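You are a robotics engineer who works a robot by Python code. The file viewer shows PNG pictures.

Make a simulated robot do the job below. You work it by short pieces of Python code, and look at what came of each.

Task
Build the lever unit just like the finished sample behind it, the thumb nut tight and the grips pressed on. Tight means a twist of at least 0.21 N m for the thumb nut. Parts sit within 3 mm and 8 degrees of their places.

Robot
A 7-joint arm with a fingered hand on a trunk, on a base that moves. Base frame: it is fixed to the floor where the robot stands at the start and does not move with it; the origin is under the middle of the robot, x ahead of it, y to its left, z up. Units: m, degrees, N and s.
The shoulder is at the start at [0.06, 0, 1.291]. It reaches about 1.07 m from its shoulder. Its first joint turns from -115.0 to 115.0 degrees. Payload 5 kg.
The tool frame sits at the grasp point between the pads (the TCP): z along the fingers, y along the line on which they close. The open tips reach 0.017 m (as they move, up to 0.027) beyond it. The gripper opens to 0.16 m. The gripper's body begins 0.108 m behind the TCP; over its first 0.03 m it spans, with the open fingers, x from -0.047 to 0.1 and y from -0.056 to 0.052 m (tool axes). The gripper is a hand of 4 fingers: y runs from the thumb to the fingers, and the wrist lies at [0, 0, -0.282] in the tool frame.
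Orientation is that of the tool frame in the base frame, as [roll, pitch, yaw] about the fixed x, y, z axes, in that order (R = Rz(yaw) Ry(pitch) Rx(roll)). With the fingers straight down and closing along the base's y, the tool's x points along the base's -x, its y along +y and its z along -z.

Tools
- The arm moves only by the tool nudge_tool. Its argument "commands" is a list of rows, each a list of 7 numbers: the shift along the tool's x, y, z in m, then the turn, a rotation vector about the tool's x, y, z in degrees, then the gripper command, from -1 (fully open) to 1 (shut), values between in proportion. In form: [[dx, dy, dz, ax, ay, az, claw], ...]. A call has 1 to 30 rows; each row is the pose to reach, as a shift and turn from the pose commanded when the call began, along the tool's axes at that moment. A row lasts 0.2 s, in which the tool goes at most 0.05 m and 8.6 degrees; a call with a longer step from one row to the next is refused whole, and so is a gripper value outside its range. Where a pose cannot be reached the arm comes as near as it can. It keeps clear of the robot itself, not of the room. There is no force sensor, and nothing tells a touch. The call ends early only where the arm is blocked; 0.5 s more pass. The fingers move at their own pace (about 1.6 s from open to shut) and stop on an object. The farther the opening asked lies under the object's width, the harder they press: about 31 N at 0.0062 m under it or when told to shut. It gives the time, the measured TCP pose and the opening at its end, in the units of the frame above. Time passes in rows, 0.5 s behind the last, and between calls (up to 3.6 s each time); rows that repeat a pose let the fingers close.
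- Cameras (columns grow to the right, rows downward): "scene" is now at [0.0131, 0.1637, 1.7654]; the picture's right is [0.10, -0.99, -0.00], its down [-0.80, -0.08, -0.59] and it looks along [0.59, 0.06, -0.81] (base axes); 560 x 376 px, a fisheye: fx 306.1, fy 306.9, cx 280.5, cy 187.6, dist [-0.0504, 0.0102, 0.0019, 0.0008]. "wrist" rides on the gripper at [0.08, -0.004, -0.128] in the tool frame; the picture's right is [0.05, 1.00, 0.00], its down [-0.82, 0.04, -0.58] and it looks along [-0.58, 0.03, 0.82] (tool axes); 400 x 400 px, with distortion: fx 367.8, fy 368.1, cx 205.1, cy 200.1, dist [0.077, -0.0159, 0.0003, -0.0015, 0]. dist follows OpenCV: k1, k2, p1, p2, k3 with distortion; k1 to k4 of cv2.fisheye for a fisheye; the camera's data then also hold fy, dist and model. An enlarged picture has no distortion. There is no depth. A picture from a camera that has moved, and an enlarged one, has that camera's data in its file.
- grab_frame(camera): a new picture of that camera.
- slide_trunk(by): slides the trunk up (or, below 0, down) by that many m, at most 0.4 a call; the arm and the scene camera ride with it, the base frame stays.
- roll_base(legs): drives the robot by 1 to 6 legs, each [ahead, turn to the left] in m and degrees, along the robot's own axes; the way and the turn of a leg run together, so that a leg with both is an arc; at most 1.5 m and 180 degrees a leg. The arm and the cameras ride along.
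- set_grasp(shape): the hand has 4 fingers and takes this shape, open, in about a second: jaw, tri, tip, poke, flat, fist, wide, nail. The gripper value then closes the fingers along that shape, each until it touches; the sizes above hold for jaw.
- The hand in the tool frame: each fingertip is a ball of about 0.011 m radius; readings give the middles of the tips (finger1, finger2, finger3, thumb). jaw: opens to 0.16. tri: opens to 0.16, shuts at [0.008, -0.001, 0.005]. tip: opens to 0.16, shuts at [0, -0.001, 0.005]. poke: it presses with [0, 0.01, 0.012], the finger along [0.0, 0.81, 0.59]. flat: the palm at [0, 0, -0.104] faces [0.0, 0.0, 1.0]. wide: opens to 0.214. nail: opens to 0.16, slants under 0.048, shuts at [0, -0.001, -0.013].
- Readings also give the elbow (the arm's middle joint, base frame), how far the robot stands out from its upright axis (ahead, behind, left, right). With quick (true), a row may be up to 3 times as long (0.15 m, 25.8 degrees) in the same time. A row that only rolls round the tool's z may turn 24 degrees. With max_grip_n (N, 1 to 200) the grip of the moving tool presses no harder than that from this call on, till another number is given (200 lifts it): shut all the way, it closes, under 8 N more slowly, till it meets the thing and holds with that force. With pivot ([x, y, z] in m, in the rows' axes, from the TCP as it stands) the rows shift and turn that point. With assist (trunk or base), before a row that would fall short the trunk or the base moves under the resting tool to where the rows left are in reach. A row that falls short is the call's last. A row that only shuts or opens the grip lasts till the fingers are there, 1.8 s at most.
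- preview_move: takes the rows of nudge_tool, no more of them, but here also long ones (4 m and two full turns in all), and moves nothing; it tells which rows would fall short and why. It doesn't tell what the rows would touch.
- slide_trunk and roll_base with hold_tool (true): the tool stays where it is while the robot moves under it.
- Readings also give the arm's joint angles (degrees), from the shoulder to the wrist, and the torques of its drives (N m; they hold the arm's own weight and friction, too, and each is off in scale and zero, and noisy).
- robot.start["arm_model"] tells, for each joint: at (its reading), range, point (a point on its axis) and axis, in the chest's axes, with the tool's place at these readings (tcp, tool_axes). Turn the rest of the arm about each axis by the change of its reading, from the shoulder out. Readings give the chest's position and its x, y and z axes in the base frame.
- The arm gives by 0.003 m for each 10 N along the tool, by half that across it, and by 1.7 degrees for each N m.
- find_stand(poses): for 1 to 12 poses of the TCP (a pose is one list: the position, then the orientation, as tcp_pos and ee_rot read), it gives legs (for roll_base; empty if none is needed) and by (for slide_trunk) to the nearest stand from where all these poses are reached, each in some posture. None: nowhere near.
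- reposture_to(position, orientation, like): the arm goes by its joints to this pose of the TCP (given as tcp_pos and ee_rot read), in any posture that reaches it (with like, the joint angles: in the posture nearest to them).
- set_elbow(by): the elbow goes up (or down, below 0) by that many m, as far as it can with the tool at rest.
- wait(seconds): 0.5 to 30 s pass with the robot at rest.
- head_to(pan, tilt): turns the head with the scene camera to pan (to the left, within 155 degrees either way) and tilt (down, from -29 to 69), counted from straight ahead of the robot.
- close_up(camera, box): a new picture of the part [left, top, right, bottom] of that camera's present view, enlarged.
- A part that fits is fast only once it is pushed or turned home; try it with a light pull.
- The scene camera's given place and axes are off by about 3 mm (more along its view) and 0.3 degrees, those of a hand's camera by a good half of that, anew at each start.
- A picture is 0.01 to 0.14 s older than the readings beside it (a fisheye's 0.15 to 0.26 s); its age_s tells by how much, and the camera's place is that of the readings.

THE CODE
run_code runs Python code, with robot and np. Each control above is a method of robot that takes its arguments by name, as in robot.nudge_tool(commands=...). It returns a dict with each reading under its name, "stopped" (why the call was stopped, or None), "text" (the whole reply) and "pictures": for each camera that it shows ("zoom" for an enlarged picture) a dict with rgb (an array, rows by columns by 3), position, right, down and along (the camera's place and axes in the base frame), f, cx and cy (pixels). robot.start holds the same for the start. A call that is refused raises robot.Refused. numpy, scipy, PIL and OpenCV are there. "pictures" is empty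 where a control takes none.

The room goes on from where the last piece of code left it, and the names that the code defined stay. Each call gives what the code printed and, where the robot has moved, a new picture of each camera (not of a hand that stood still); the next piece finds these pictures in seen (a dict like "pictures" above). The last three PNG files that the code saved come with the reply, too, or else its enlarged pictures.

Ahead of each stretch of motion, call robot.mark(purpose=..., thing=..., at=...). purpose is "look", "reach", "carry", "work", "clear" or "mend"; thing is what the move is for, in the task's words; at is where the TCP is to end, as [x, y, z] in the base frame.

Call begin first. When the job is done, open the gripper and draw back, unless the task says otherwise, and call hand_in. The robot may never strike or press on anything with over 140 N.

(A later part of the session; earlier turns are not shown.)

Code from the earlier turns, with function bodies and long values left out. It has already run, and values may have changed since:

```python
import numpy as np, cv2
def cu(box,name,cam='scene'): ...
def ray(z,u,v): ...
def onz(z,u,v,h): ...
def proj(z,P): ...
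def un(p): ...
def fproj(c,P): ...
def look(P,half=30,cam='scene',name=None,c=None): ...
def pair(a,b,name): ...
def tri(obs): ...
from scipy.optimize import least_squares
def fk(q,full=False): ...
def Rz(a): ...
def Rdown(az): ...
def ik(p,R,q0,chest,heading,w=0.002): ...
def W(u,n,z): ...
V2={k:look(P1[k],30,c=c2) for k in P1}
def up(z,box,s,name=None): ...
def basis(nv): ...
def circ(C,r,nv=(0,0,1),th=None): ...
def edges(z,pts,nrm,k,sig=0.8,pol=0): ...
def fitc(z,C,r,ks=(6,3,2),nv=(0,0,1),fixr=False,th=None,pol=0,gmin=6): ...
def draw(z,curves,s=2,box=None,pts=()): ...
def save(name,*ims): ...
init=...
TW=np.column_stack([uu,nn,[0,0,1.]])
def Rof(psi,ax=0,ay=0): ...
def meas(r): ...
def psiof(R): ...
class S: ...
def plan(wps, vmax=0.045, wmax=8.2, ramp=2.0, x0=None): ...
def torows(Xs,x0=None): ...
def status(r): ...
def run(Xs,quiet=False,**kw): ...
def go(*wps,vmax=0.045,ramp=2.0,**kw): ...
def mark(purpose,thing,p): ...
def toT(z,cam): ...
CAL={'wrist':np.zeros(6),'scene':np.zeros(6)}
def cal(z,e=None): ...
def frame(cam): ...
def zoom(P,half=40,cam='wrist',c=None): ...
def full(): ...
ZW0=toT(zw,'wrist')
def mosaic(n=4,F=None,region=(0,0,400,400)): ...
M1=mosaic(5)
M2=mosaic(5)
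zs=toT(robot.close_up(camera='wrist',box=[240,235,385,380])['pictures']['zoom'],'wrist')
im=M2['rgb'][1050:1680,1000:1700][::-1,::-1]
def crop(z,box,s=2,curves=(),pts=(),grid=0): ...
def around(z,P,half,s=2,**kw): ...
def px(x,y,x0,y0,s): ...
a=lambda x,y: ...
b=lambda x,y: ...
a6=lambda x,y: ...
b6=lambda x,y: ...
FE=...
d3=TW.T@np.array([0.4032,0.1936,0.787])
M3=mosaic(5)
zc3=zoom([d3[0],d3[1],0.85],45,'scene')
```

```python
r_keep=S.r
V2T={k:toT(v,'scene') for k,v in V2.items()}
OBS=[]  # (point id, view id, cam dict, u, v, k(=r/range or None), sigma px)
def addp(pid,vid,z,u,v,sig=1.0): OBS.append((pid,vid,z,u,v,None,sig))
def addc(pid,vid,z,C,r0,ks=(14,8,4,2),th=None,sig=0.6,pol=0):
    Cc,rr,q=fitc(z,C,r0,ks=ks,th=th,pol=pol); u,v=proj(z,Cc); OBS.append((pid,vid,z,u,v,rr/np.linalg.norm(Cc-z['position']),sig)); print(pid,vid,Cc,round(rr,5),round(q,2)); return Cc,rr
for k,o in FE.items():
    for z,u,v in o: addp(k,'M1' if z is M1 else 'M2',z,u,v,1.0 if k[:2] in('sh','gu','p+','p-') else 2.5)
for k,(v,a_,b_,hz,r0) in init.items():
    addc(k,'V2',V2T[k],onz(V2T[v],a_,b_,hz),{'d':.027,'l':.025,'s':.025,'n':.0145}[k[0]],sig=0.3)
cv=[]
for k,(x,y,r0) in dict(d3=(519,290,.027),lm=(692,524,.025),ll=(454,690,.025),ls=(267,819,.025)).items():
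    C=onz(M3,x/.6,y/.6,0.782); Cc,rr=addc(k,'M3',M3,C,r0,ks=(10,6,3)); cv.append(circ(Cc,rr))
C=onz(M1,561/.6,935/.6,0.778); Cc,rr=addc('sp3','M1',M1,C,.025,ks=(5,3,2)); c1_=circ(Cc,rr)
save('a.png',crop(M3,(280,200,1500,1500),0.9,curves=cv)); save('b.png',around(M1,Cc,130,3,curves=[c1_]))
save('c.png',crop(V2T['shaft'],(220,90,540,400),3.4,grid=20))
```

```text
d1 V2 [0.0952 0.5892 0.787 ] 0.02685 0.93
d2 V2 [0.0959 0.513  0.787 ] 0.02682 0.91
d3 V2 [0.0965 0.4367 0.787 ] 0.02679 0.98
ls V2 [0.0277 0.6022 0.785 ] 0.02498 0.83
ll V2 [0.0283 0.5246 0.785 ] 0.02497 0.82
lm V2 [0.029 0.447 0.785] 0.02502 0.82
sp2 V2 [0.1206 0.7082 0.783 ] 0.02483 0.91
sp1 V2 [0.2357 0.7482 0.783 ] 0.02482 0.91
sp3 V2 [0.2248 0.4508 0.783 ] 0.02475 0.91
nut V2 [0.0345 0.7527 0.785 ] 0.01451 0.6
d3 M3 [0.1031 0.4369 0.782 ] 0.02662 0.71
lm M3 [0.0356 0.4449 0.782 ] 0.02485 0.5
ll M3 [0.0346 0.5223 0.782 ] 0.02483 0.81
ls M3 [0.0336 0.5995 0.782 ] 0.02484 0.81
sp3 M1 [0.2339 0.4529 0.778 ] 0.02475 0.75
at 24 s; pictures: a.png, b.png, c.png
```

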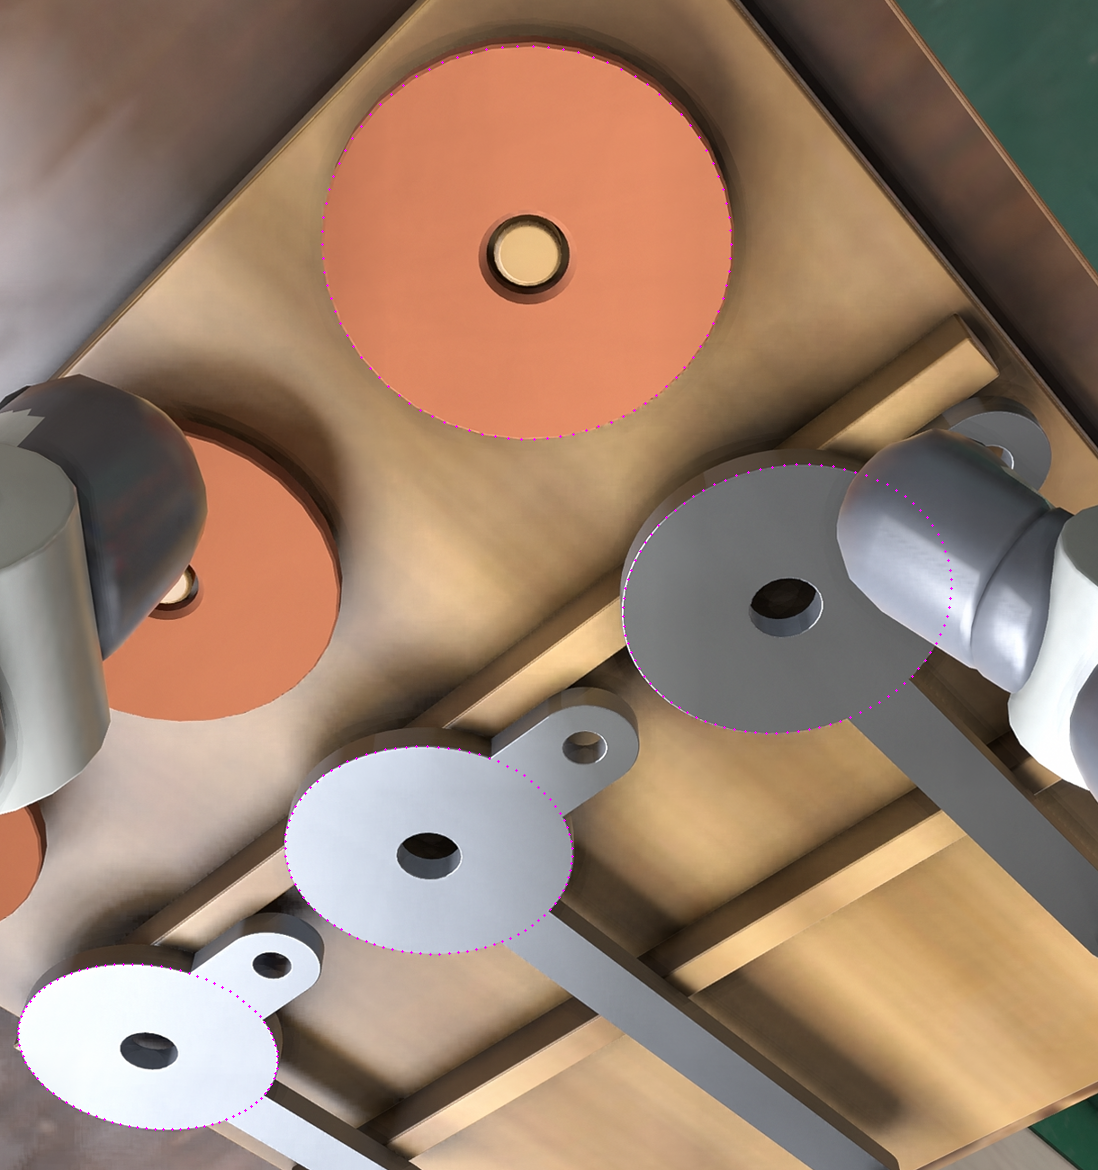

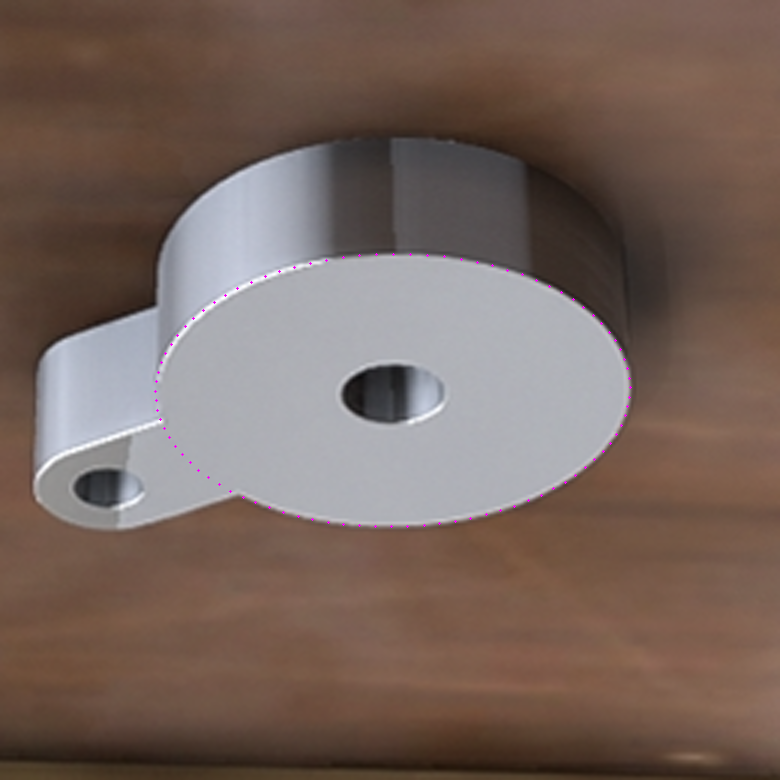

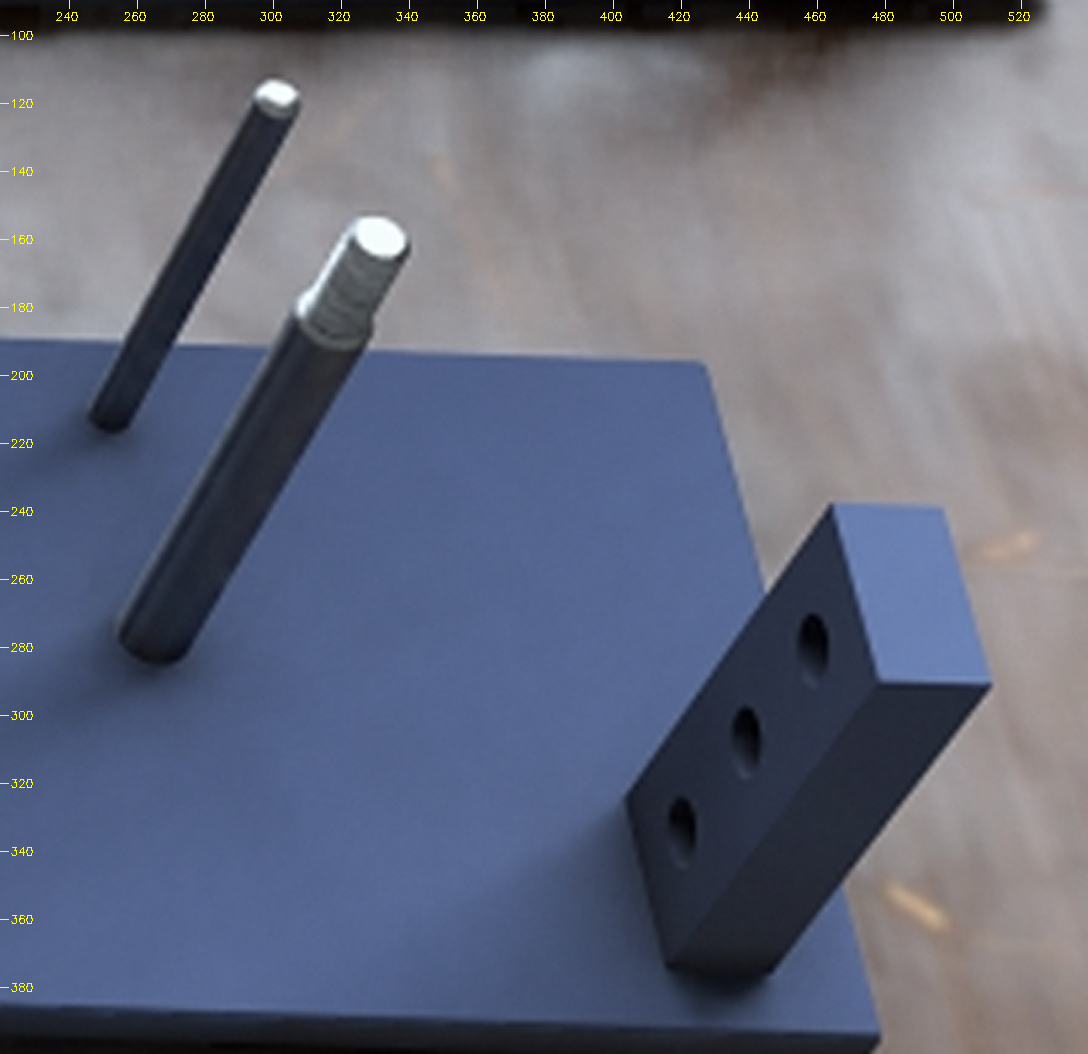

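```python
for k,(x,y) in {'shaft':(379,237),'guide':(277,94),'p-+':(833,505),'p++':(942,508),'p+-':(991,684),'p--':(879,682),'pl++':(705,362)}.items():
    addp(k,'V2',V2T['shaft'],*px(x,y,220,90,3.4),0.4 if k!='pl++' else 1)
for k,(x,y) in dict(a3=(75,255),a2=(209,249),a1=(345,244)).items(): addp(k,'W0',ZW0,x,y,1.0)
addp('a3','M2',*b6(63.5,886),2.0)
for k,(x,y) in dict(a1=(827-560,272),a2=(923-560,271),a3=(1019-560,270)).items(): addp(k,'V2',V2T['a1'],x,y,0.8)
RCL=lambda p:{'d':'disc','l':'hub','s':'hub'}[p[0]] if (p[0] in 'dl' or p[:2]=='sp') else p
RPRI={'disc':(0.027,0.00005),'hub':(0.025,0.00005)}
def ba(verbose=True,sp=0.3,sr=0.7):
    global PT,VP
    pids=sorted({o[0] for o in OBS}); vids=sorted({o[1] for o in OBS if o[2]['cam']=='wrist'}); rc=sorted({RCL(o[0]) for o in OBS if o[5] is not None})
    P_=[]
    for p in pids:
        ob=[o for o in OBS if o[0]==p]
        P_.append(tri([(o[2],o[3],o[4]) for o in ob])[0] if len({o[1] for o in ob})>1 else onz(ob[0][2],ob[0][3],ob[0][4],0.78))
    P_=np.array(P_); n1=12; n2=n1+6*len(vids); n3=n2+len(rc)
    x0=np.r_[CAL['wrist'],CAL['scene'],np.zeros(6*len(vids)),[RPRI.get(c,(0.0145,))[0]*1e3 for c in rc],P_.ravel()*1e3]
    pi={p:i for i,p in enumerate(pids)}; vi={v:i for i,v in enumerate(vids)}
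    def res(x,split=False):
        out=[]; Pn=x[n3:].reshape(-1,3)*1e-3; cache={}
        for o in OBS:
            z=o[2]
            if id(z) not in cache:
                e=x[6:12] if z['cam']=='scene' else x[:6]+x[n1+6*vi[o[1]]:n1+6*vi[o[1]]+6]
                cache[id(z)]=cal({k:z[k] for k in ('raw','f','cx','cy','cam')},e)
            c=cache[id(z)]; P=Pn[pi[o[0]]]
            rr=list((proj(c,P)-o[3:5])/o[6])
            if o[5] is not None: rr.append((x[n2+rc.index(RCL(o[0]))]*1e-3/np.linalg.norm(P-c['position'])-o[5])*c['f']/o[6]*1.5)
            out.append(rr)
        if split: return out
        pri=[x[:3]/1.7,x[3:6]/3,x[6:9]/4,x[9:12]/5,(x[n1:n2].reshape(-1,6)/[sp,sp,sp,sr,sr,sr]).ravel(),[(x[n2+i]*1e-3-RPRI[c][0])/RPRI[c][1] for i,c in enumerate(rc) if c in RPRI],(Pn[:,2]-P_[:,2])/0.05]
        return np.concatenate([np.concatenate(out)]+pri)
    s=least_squares(res,x0,loss='soft_l1',f_scale=2.0)
    x=s.x; cov=np.linalg.pinv(s.jac.T@s.jac); sd=np.sqrt(np.diag(cov))
    CAL['wrist'],CAL['scene']=x[:6].copy(),x[6:12].copy()
    PT={p:x[n3+3*i:n3+3*i+3]*1e-3 for p,i in pi.items()}; VP={v:x[n1+6*i:n1+6*i+6] for v,i in vi.items()}
    for o in OBS: cal(o[2])
    print('wrist',x[:6].round(2),sd[:6].round(2),'\nscene',x[6:12].round(2),sd[6:12].round(2),'\nR',dict(zip(rc,x[n2:n3].round(2))))
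    if verbose:
        for v in vids: print(v,VP[v].round(2))
        for p,i in pi.items(): print(p,PT[p],sd[n3+3*i:n3+3*i+3].round(2))
    for o,rr in zip(OBS,res(x,True)):
        if np.abs(rr).max()>2: print('  big',o[0],o[1],np.round(rr,1))
ba()
```

```text
wrist [ 1.99 -0.44 -0.73  1.67 -0.01 -0.3 ] [0.45 0.98 1.34 1.56 1.28 1.19] 
scene [ 0.82  1.34  1.51 -3.9   3.6  -7.8 ] [1.82 2.26 1.6  2.34 1.94 0.86] 
R {'disc': np.float64(27.0), 'hub': np.float64(24.97), 'nut': np.float64(14.5)}
M1 [-0.16 -0.13  0.09  0.16 -0.1  -0.27]
M2 [-0.02  0.38 -0.25 -0.61 -0.28  0.2 ]
M3 [ 0.13 -0.07  0.07  0.08  0.17  0.22]
W0 [ 0.1  -0.15  0.06  0.43  0.21 -0.17]
a1 [0.6191 0.456  0.8082] [0.39 0.41 1.73]
a2 [0.6632 0.4566 0.8079] [0.4  0.44 1.74]
a3 [0.7072 0.4571 0.8079] [0.47 0.52 1.76]
d1 [0.0999 0.5886 0.7784] [0.44 2.04 3.53]
d2 [0.1008 0.5125 0.7777] [0.42 1.71 3.44]
d3 [0.1018 0.4352 0.7794] [0.41 0.41 1.68]
guide [0.4583 0.5927 0.8473] [0.37 0.3  1.71]
ll [0.0334 0.5206 0.781 ] [0.48 0.49 1.73]
lm [0.0344 0.4429 0.7813] [0.47 0.42 1.69]
ls [0.0324 0.598  0.7811] [0.5  0.64 1.78]
nut [0.0386 0.7488 0.78  ] [ 4.25 42.08 50.  ]
p++ [0.528  0.5314 0.845 ] [0.36 0.28 1.69]
p+- [0.5268 0.5058 0.8451] [0.35 0.28 1.69]
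p-+ [0.5143 0.5319 0.845 ] [0.36 0.28 1.69]
p-- [0.5131 0.5063 0.845 ] [0.34 0.28 1.69]
pl++ [0.5433 0.6014 0.7707] [0.52 0.48 1.88]
pl+- [0.5389 0.4966 0.7704] [0.56 0.48 1.88]
pl-+ [0.2998 0.6123 0.7699] [0.53 0.68 2.13]
rk-+ [0.4666 0.479  0.768 ] [0.55 0.47 1.89]
rk-- [0.4679 0.4293 0.7687] [0.53 0.5  1.88]
shaft [0.457  0.5576 0.8663] [0.35 0.27 1.69]
sp1 [0.2406 0.7495 0.7743] [0.72 2.97 3.94]
sp2 [0.1249 0.7083 0.7741] [0.49 2.71 3.82]
sp3 [0.2309 0.4506 0.7745] [0.36 0.39 1.86]
at 24 s; pictures: none, as the robot has not moved
```

```python
def ballsil(z,C,r):
    d=C-z['position']; L=np.linalg.norm(d); d/=L
    return circ(C-d*r*r/L,r*np.sqrt(1-r*r/L/L),d)
def tipsW(z,r=None):
    r=r or S.r
    return [z['tcp']+z['Rt']@np.array(t) for t in r['fingertips']]
for z in (M1,M2,M3): cal(z)
tp=tipsW(M3)
save('a.png',around(M3,tp[3],200,2,curves=[ballsil(M3,tp[3],0.011)],pts=[tp[3]]),around(M3,tp[1],200,2,curves=[ballsil(M3,tp[1],0.011)],pts=[tp[1]]))
save('b.png',crop(M3,(620,0,1460,720),1.5,grid=50,curves=[circ(PT['d3']-[0,0,0.003],.027),circ(PT['d3'],.0054)]))
```

```text
at 24 s; pictures: a.png, b.png
```

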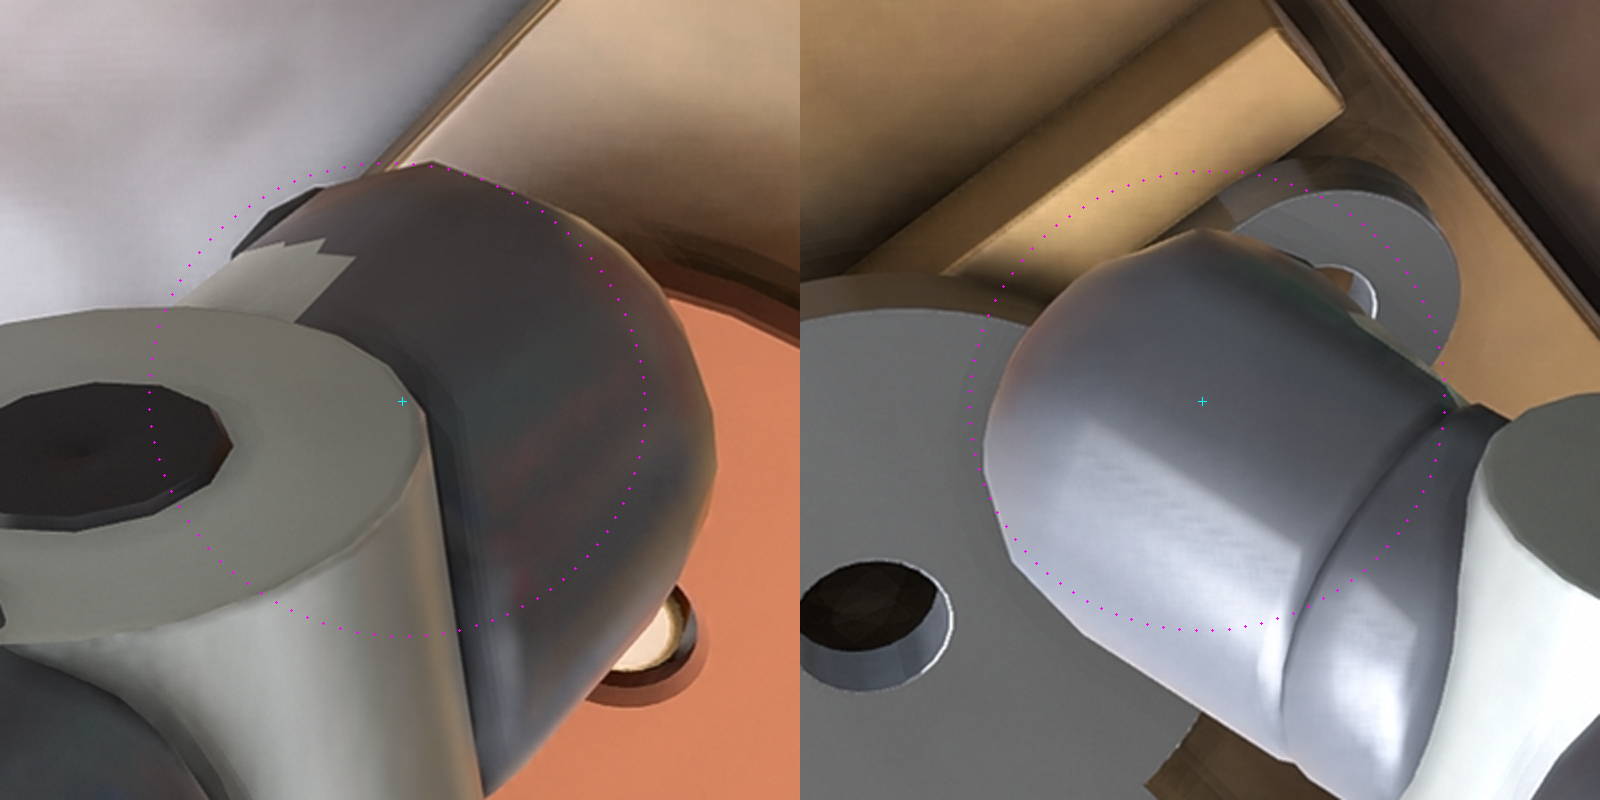

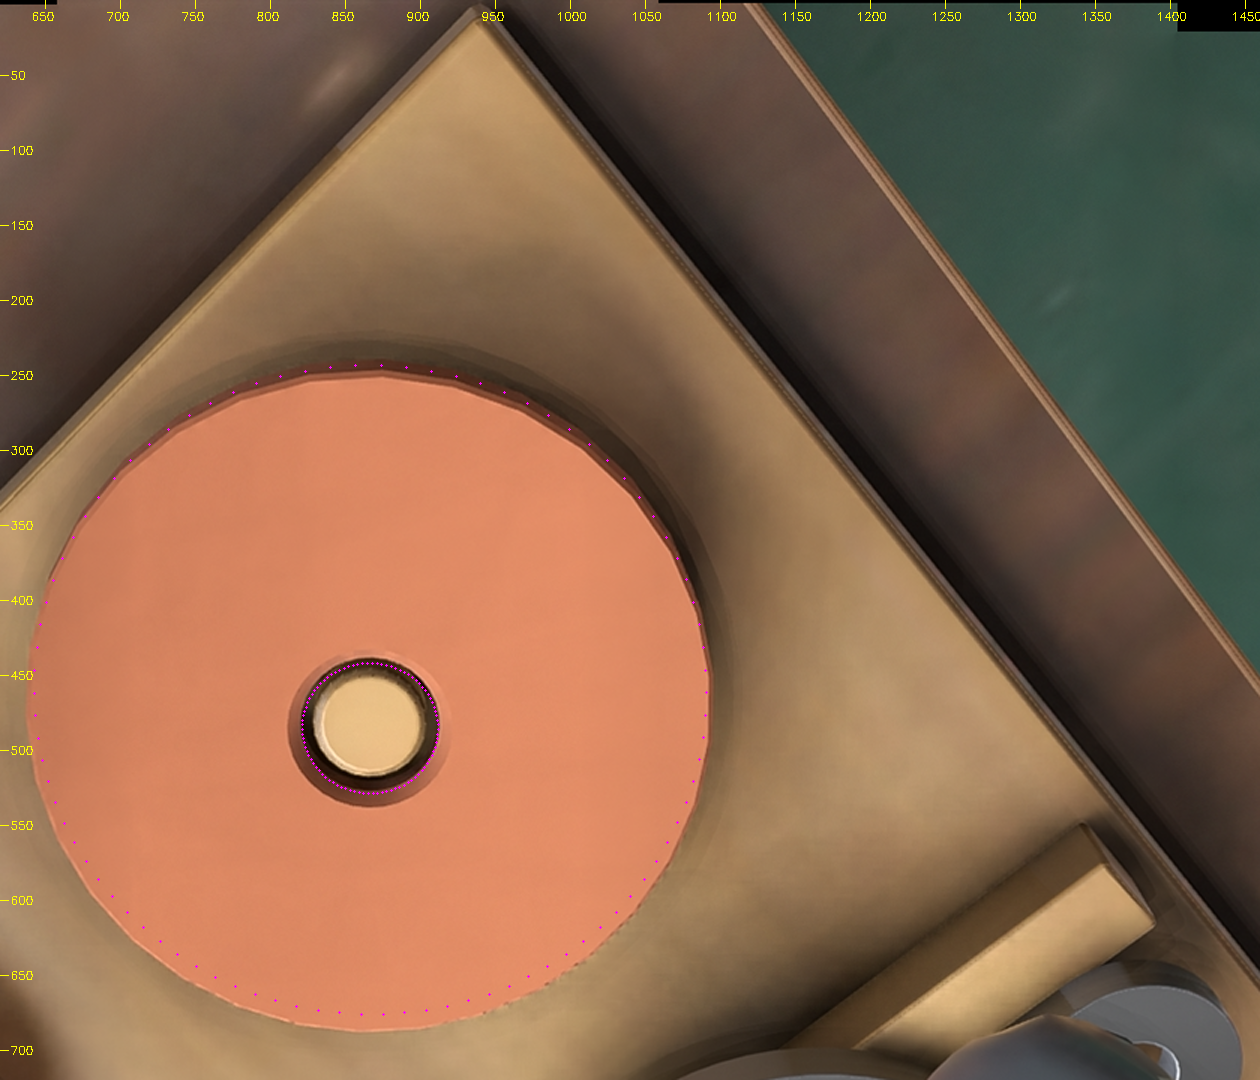

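```python
for z in list(V2T.values())+[zc3,zs]: cal(z)
print('tray corner',tri([(M3,*px(480,20,620,0,1.5)),(zc3,*px(698,828,0,0,2))]))
print('tray corner far',tri([(M3,*px(550,1009,0,0,.6)),(V2T['ll'],*proj(V2T['ll'],onz(M3,550/.6,1009/.6,0.768)))]))
print('rail end',tri([(M3,*px(1154,922,620,0,1.5)),(V2T['d2'],143,536)]))
print('tray corner back M1',tri([(M1,*px(252,1016,0,0,.6)),(V2T['d2'],343,90)]),tri([(M1,*px(639,1024,0,0,.6)),(M3,*px(480,20,620,0,1.5))]))
print('table corner',tri([(M2,*px(790,993,0,0,.6)),(V2T['samp'],*proj(V2T['samp'],onz(M2,790/.6,993/.6,0.762)))]))
save('a.png',around(M1,PT['sp3'],130,3,curves=[circ(PT['sp3']-[0,0,t],.025) for t in (0,.012,.014)]),around(M3,PT['ll'],200,2,curves=[circ(PT['ll']-[0,0,t],.025) for t in (0,.004,.006)]+[circ(PT['ll'],.0054)]))
for nm,z,pp in (('R',M1,[px(648,243,280,600,1.5),px(632,335,280,600,1.5),px(615,439,280,600,1.5)]),('L',M2,[px(281,427,380,700,1.8),px(245,551,380,700,1.8),px(204,692,380,700,1.8)])):
    a_,b_=(PT['p++'],PT['p+-']) if nm=='R' else (PT['p-+'],PT['p--']); nv=np.cross(a_-b_,[0,0,1]); nv/=np.linalg.norm(nv)
    for u,v in pp:
        d=ray(z,u,v); print(nm,z['position']+d*((a_-z['position'])@nv)/(d@nv),nv)
```

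```text
tray corner (array([0.1323, 0.3967, 0.7676]), [array([0.6, 2. ]), array([0.4, 0.3])])
tray corner far (array([-0.1182,  0.6201,  0.7682]), [array([-0., -0.]), array([0. , 0.1])])
rail end (array([0.0441, 0.3982, 0.7773]), [array([-0.5,  1.9]), array([0.4, 0.6])])
tray corner back M1 (array([0.1294, 0.6243, 0.7692]), [array([-0.3,  0.2]), array([0.1, 0.2])]) (array([0.1326, 0.3965, 0.7687]), [array([-0.3,  0.2]), array([ 0.4, -0.6])])
table corner (array([0.7362, 0.8428, 0.7621]), [array([-0.2, -0.2]), array([ 0. , -0.1])])
R [0.5274 0.5184 0.7857] [ 0.999  -0.0454  0.    ]
R [0.5274 0.5185 0.8086] [ 0.999  -0.0454  0.    ]
R [0.5274 0.5184 0.8315] [ 0.999  -0.0454  0.    ]
L [0.5137 0.5191 0.7838] [ 0.9989 -0.0471  0.    ]
L [0.5137 0.5191 0.8068] [ 0.9989 -0.0471  0.    ]
L [0.5137 0.5191 0.8302] [ 0.9989 -0.0471  0.    ]
at 24 s; pictures: a.png
```

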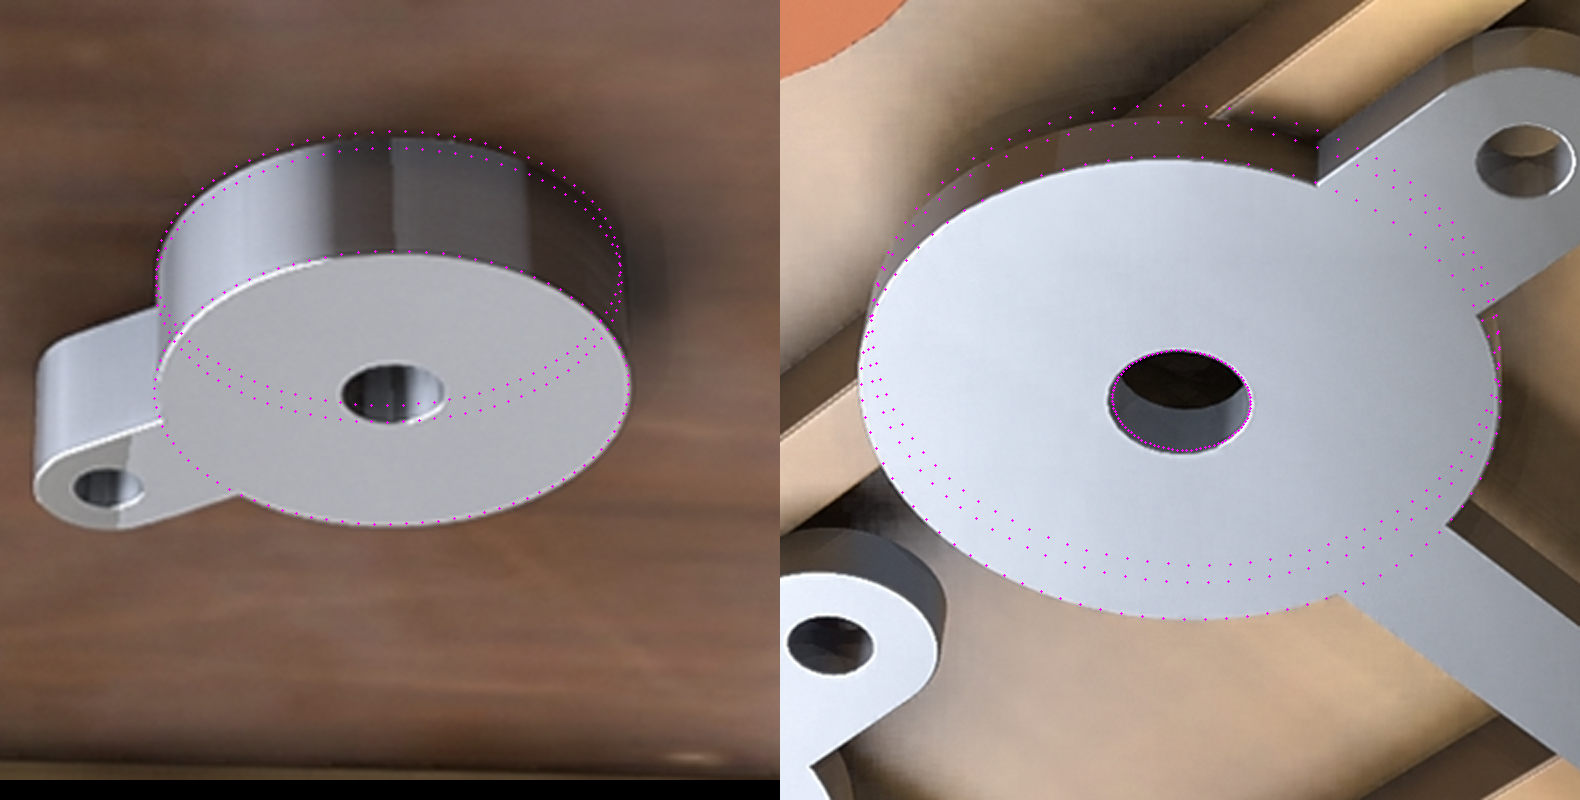

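```python
def err(): return meas(S.r)[0]-S.x[:3]
tgt=np.array([PT['d3'][0],PT['d3'][1],0.786])+Rof(225)@np.array([0,0.0005,0])
mark('reach','first friction disc',tgt)
go(dict(p=tgt-err()+[0,0,0.02],r=0.01),dict(p=tgt-err(),v=0.015))
G=mosaic(3); save('a.png',crop(G,(0,0,2000,2000),1,curves=[circ(PT['d3'],.027)]))
```

```text
t 25.6 stop None cmd [  0.1005   0.4351   0.7847 225.       0.       0.       0.068 ] 
  meas-cmd mm [-0.8  0.4  1.2] deg [-0.21 -0.07  0.19] w 0.0684 tips [0.0004, 0.0449, 0.0061] [0.0, -0.0474, 0.0037] 
  q [0.7, 37.8, 37.3, 132.2, -62.8, 31.3, -67.5] tau [0.43, -26.68, 2.48, -4.44, -0.08, -0.13, 0.19]
mosaic 1094 1105 1015 2.9 s
at 26 s; pictures: scene, wrist, a.png
```

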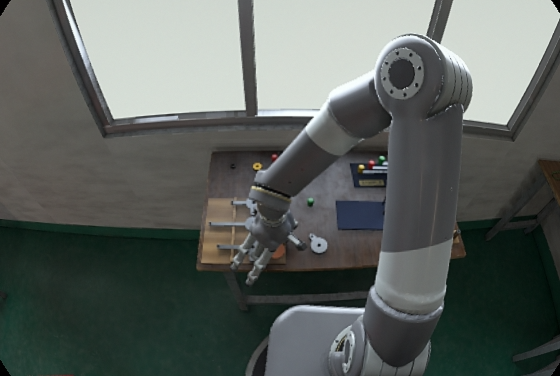

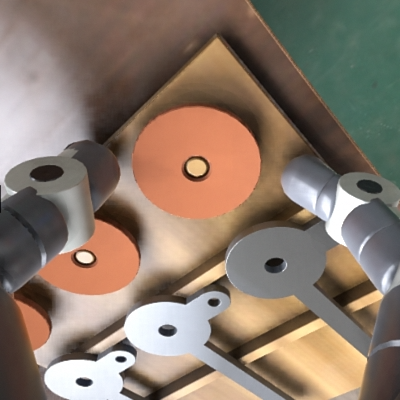

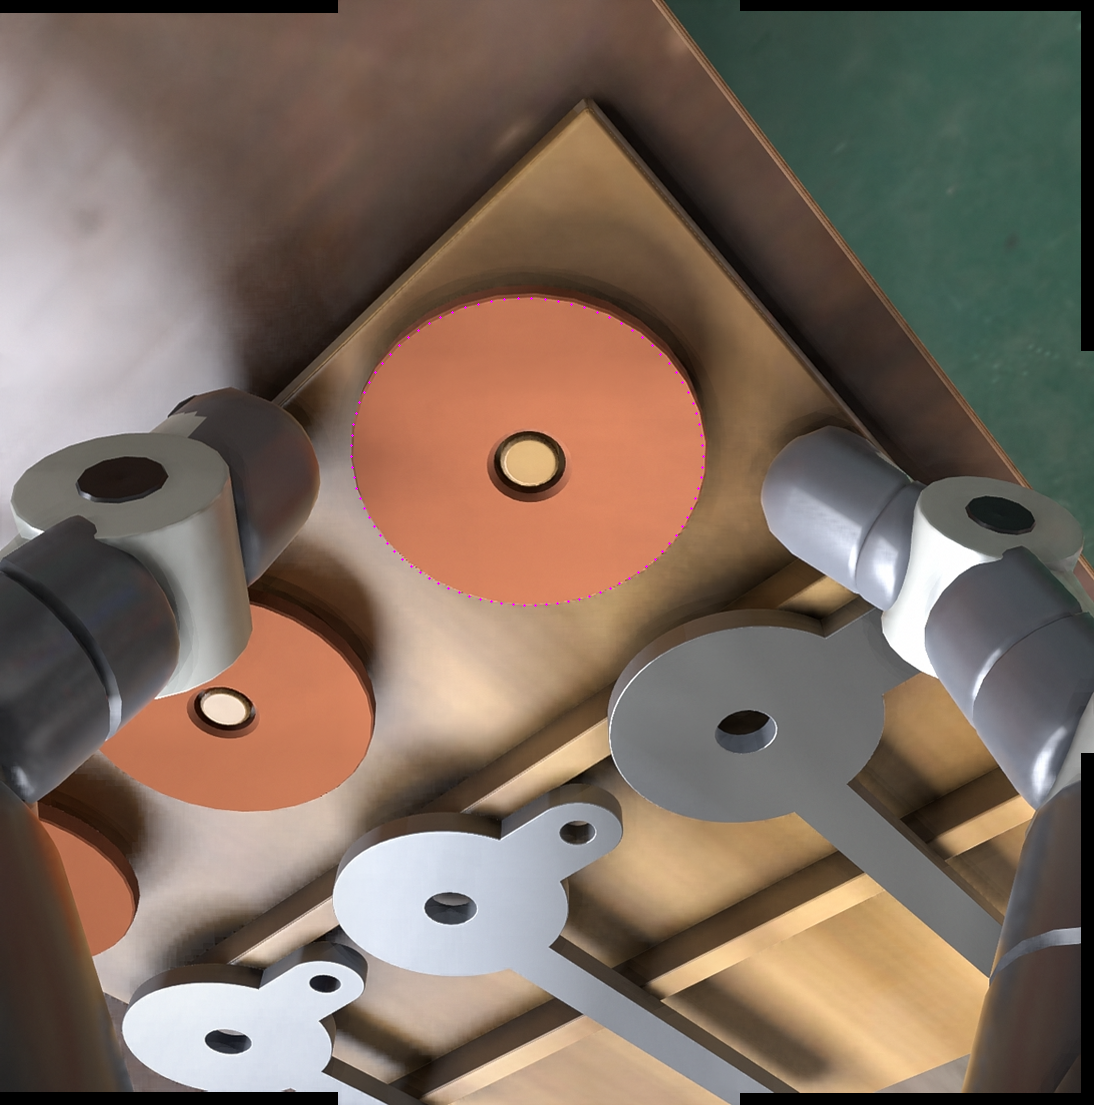

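```python
for k,r0 in (('d3',.027),('lm',.025),('ll',.025),('ls',.025)): addc(k,'G1',G,PT[k],r0,ks=(6,3,2))
e=err(); x=S.x.copy(); x[:2]+=(tgt-meas(S.r)[0])[:2]*0.8
x1=x.copy(); x1[6]=0.062; x2=x.copy(); x2[6]=0
run([x1,x2],max_grip_n=12)
print(S.r['fingertips'])
G=mosaic(3); Cc,rr,q=fitc(G,PT['d3'],.027,ks=(14,8,4,2)); print(Cc,rr,q)
save('a.png',crop(G,(0,200,2000,800),1.3,curves=[circ(PT['d3'],.027)]))
```

```text
d3 G1 [0.1017 0.4349 0.7794] 0.02701 0.81
lm G1 [0.0344 0.4427 0.7813] 0.02502 0.64
ll G1 [0.0335 0.5207 0.781 ] 0.02504 0.81
ls G1 [0.0329 0.5983 0.7811] 0.02503 0.7
t 26.5 stop None cmd [  0.1019   0.4346   0.7847 225.       0.       0.       0.    ] 
  meas-cmd mm [-0.8  1.5  0.9] deg [ 0.21 -0.21 -0.01] w 0.0517 tips [0.0007, 0.0335, 0.0052] [-0.0001, -0.0383, 0.0034] 
  q [0.4, 37.5, 36.8, 132.4, -63.2, 31.0, -66.7] tau [-0.97, -26.93, 2.72, -2.87, 0.02, 0.01, 0.17]
[[0.0306, 0.114, -0.0062], [0.0007, 0.0335, 0.0052], [-0.0293, 0.1139, -0.0067], [-0.0001, -0.0383, 0.0034]]
mosaic 1094 1105 1015 2.9 s
[0.1022 0.4366 0.7794] 0.027234036059782862 0.75
at 26 s; pictures: scene, wrist, a.png
```

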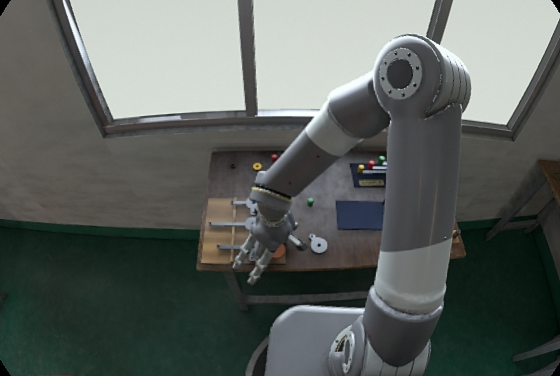

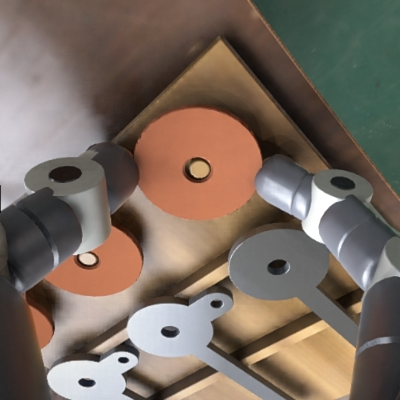

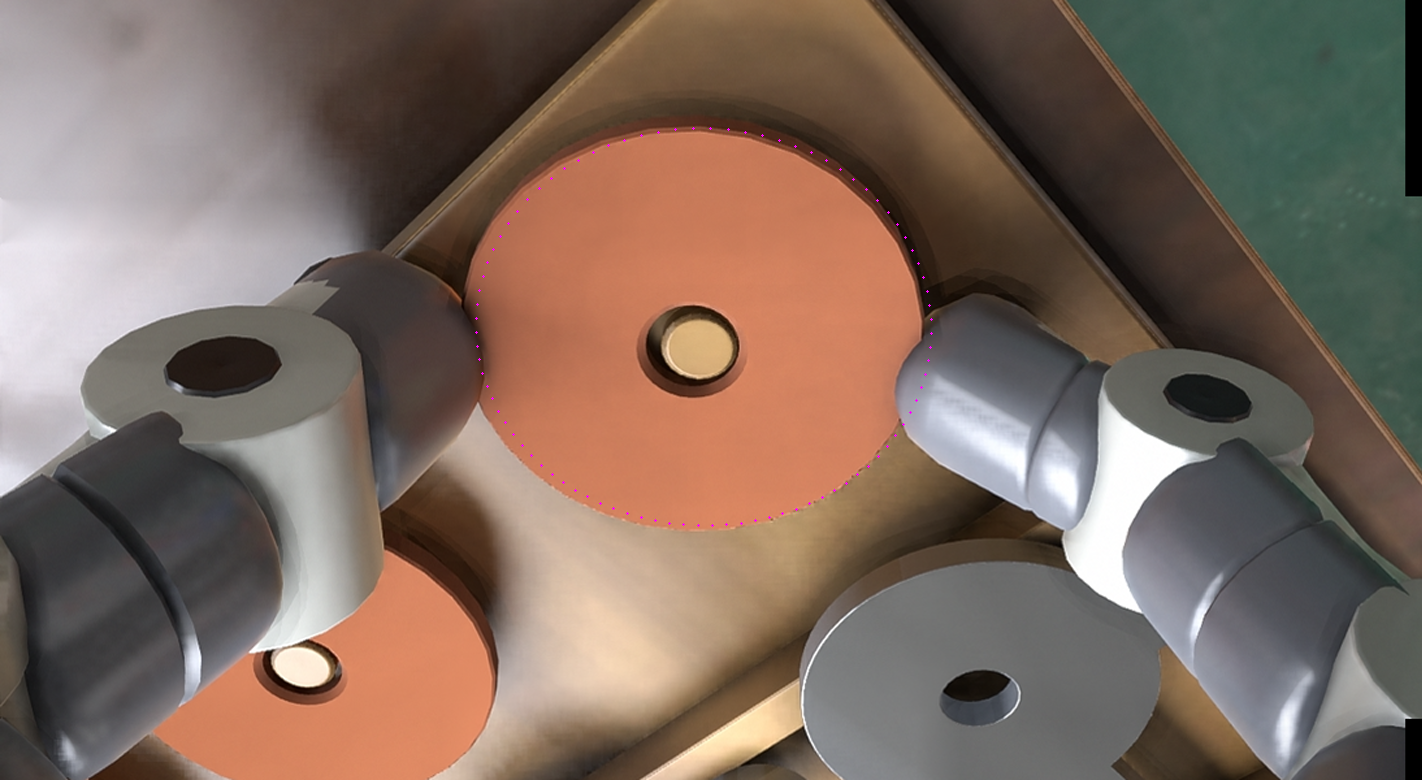

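```python
mark('mend','first friction disc',tgt-[0,0,0.005])
x=S.x.copy(); x[6]=0.064; x1=x.copy(); x1[2]-=0.0025; x2=x.copy(); x2[2]-=0.005
run([x,x1,x2])
G=mosaic(3); Cc,rr=addc('d3b','G2',G,PT['d3'],.027,ks=(14,8,4,2)); OBS.pop()
save('a.png',crop(G,(0,200,2000,800),1.3,curves=[circ(PT['d3'],.027)]))
```

```text
t 28.4 stop None cmd [  0.1019   0.4346   0.7797 225.       0.       0.       0.064 ] 
  meas-cmd mm [-0.1 -0.2  4.6] deg [-0.28  0.14 -0.41] w 0.0603 tips [0.0001, 0.0344, 0.0042] [-0.0001, -0.0458, 0.0037] 
  q [1.0, 38.1, 36.9, 132.2, -62.8, 30.8, -67.2] tau [-1.18, -23.84, 2.36, -3.49, -0.24, -0.95, -0.14]
mosaic 1094 1105 1015 3.1 s
d3b G2 [0.102  0.4352 0.7794] 0.02715 0.78
at 28 s; pictures: scene, wrist, a.png
```

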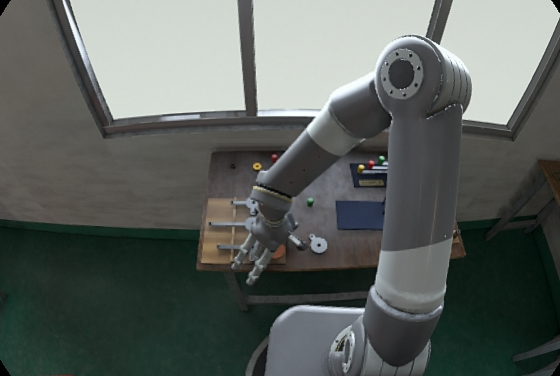

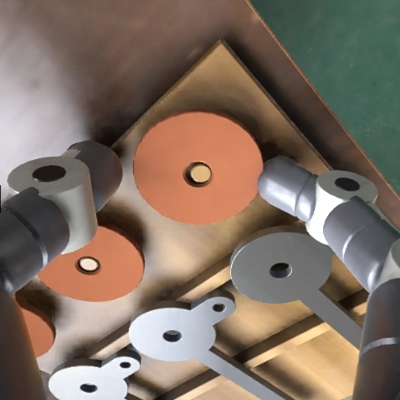

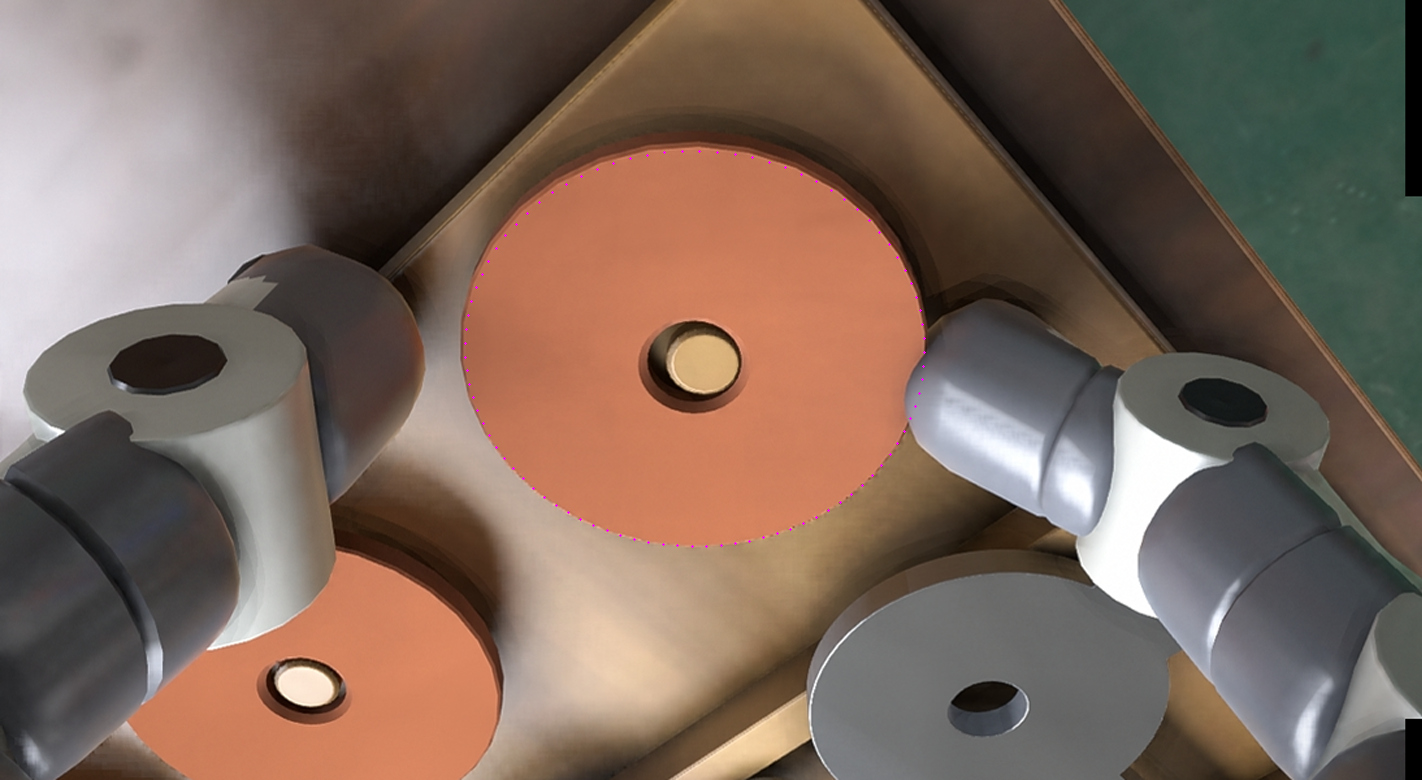

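```python
mark('reach','first friction disc',tgt)
x=S.x.copy(); x[2]=0.7845; x1=x.copy(); x1[6]=0
run([x,x1],max_grip_n=12)
G=mosaic(2,region=(90,70,310,260)); a_=crop(G,(0,0,2000,2000),1,curves=[circ(PT['d3'],.027)])
mark('carry','first friction disc',tgt+[0,0,0.012])
go(dict(d=[0,0,0.012],v=0.006),ramp=1)
G=mosaic(2,region=(90,70,310,260)); 
save('a.png',a_,crop(G,(0,0,2000,2000),1,curves=[circ(PT['d3']+[0,0,0.012],.027)]))
```

```text
t 29.3 stop None cmd [  0.1019   0.4346   0.7845 225.       0.       0.       0.    ] 
  meas-cmd mm [-0.2 -0.3  1. ] deg [-0.28 -0.28 -0.51] w 0.0586 tips [0.0003, 0.0329, 0.0038] [0.0003, -0.0445, 0.0044] 
  q [0.7, 37.7, 36.9, 132.3, -62.9, 31.1, -66.9] tau [-2.79, -28.54, 3.14, -3.72, -0.21, -0.9, -0.09]
mosaic 760 711 1215 1.3 s
t 30.4 stop None cmd [  0.1019   0.4346   0.7965 225.       0.       0.       0.    ] 
  meas-cmd mm [-0.3  0.5  0. ] deg [-0.   -0.14 -0.01] w 0.0331 tips [-0.0006, 0.0233, 0.0058] [0.0002, -0.0311, 0.0029] 
  q [2.2, 36.3, 38.9, 132.5, -61.2, 32.5, -69.5] tau [0.45, -27.26, 3.0, -4.08, 0.06, -0.06, 0.14]
mosaic 760 711 1215 1.6 s
at 31 s; pictures: scene, wrist, a.png
```

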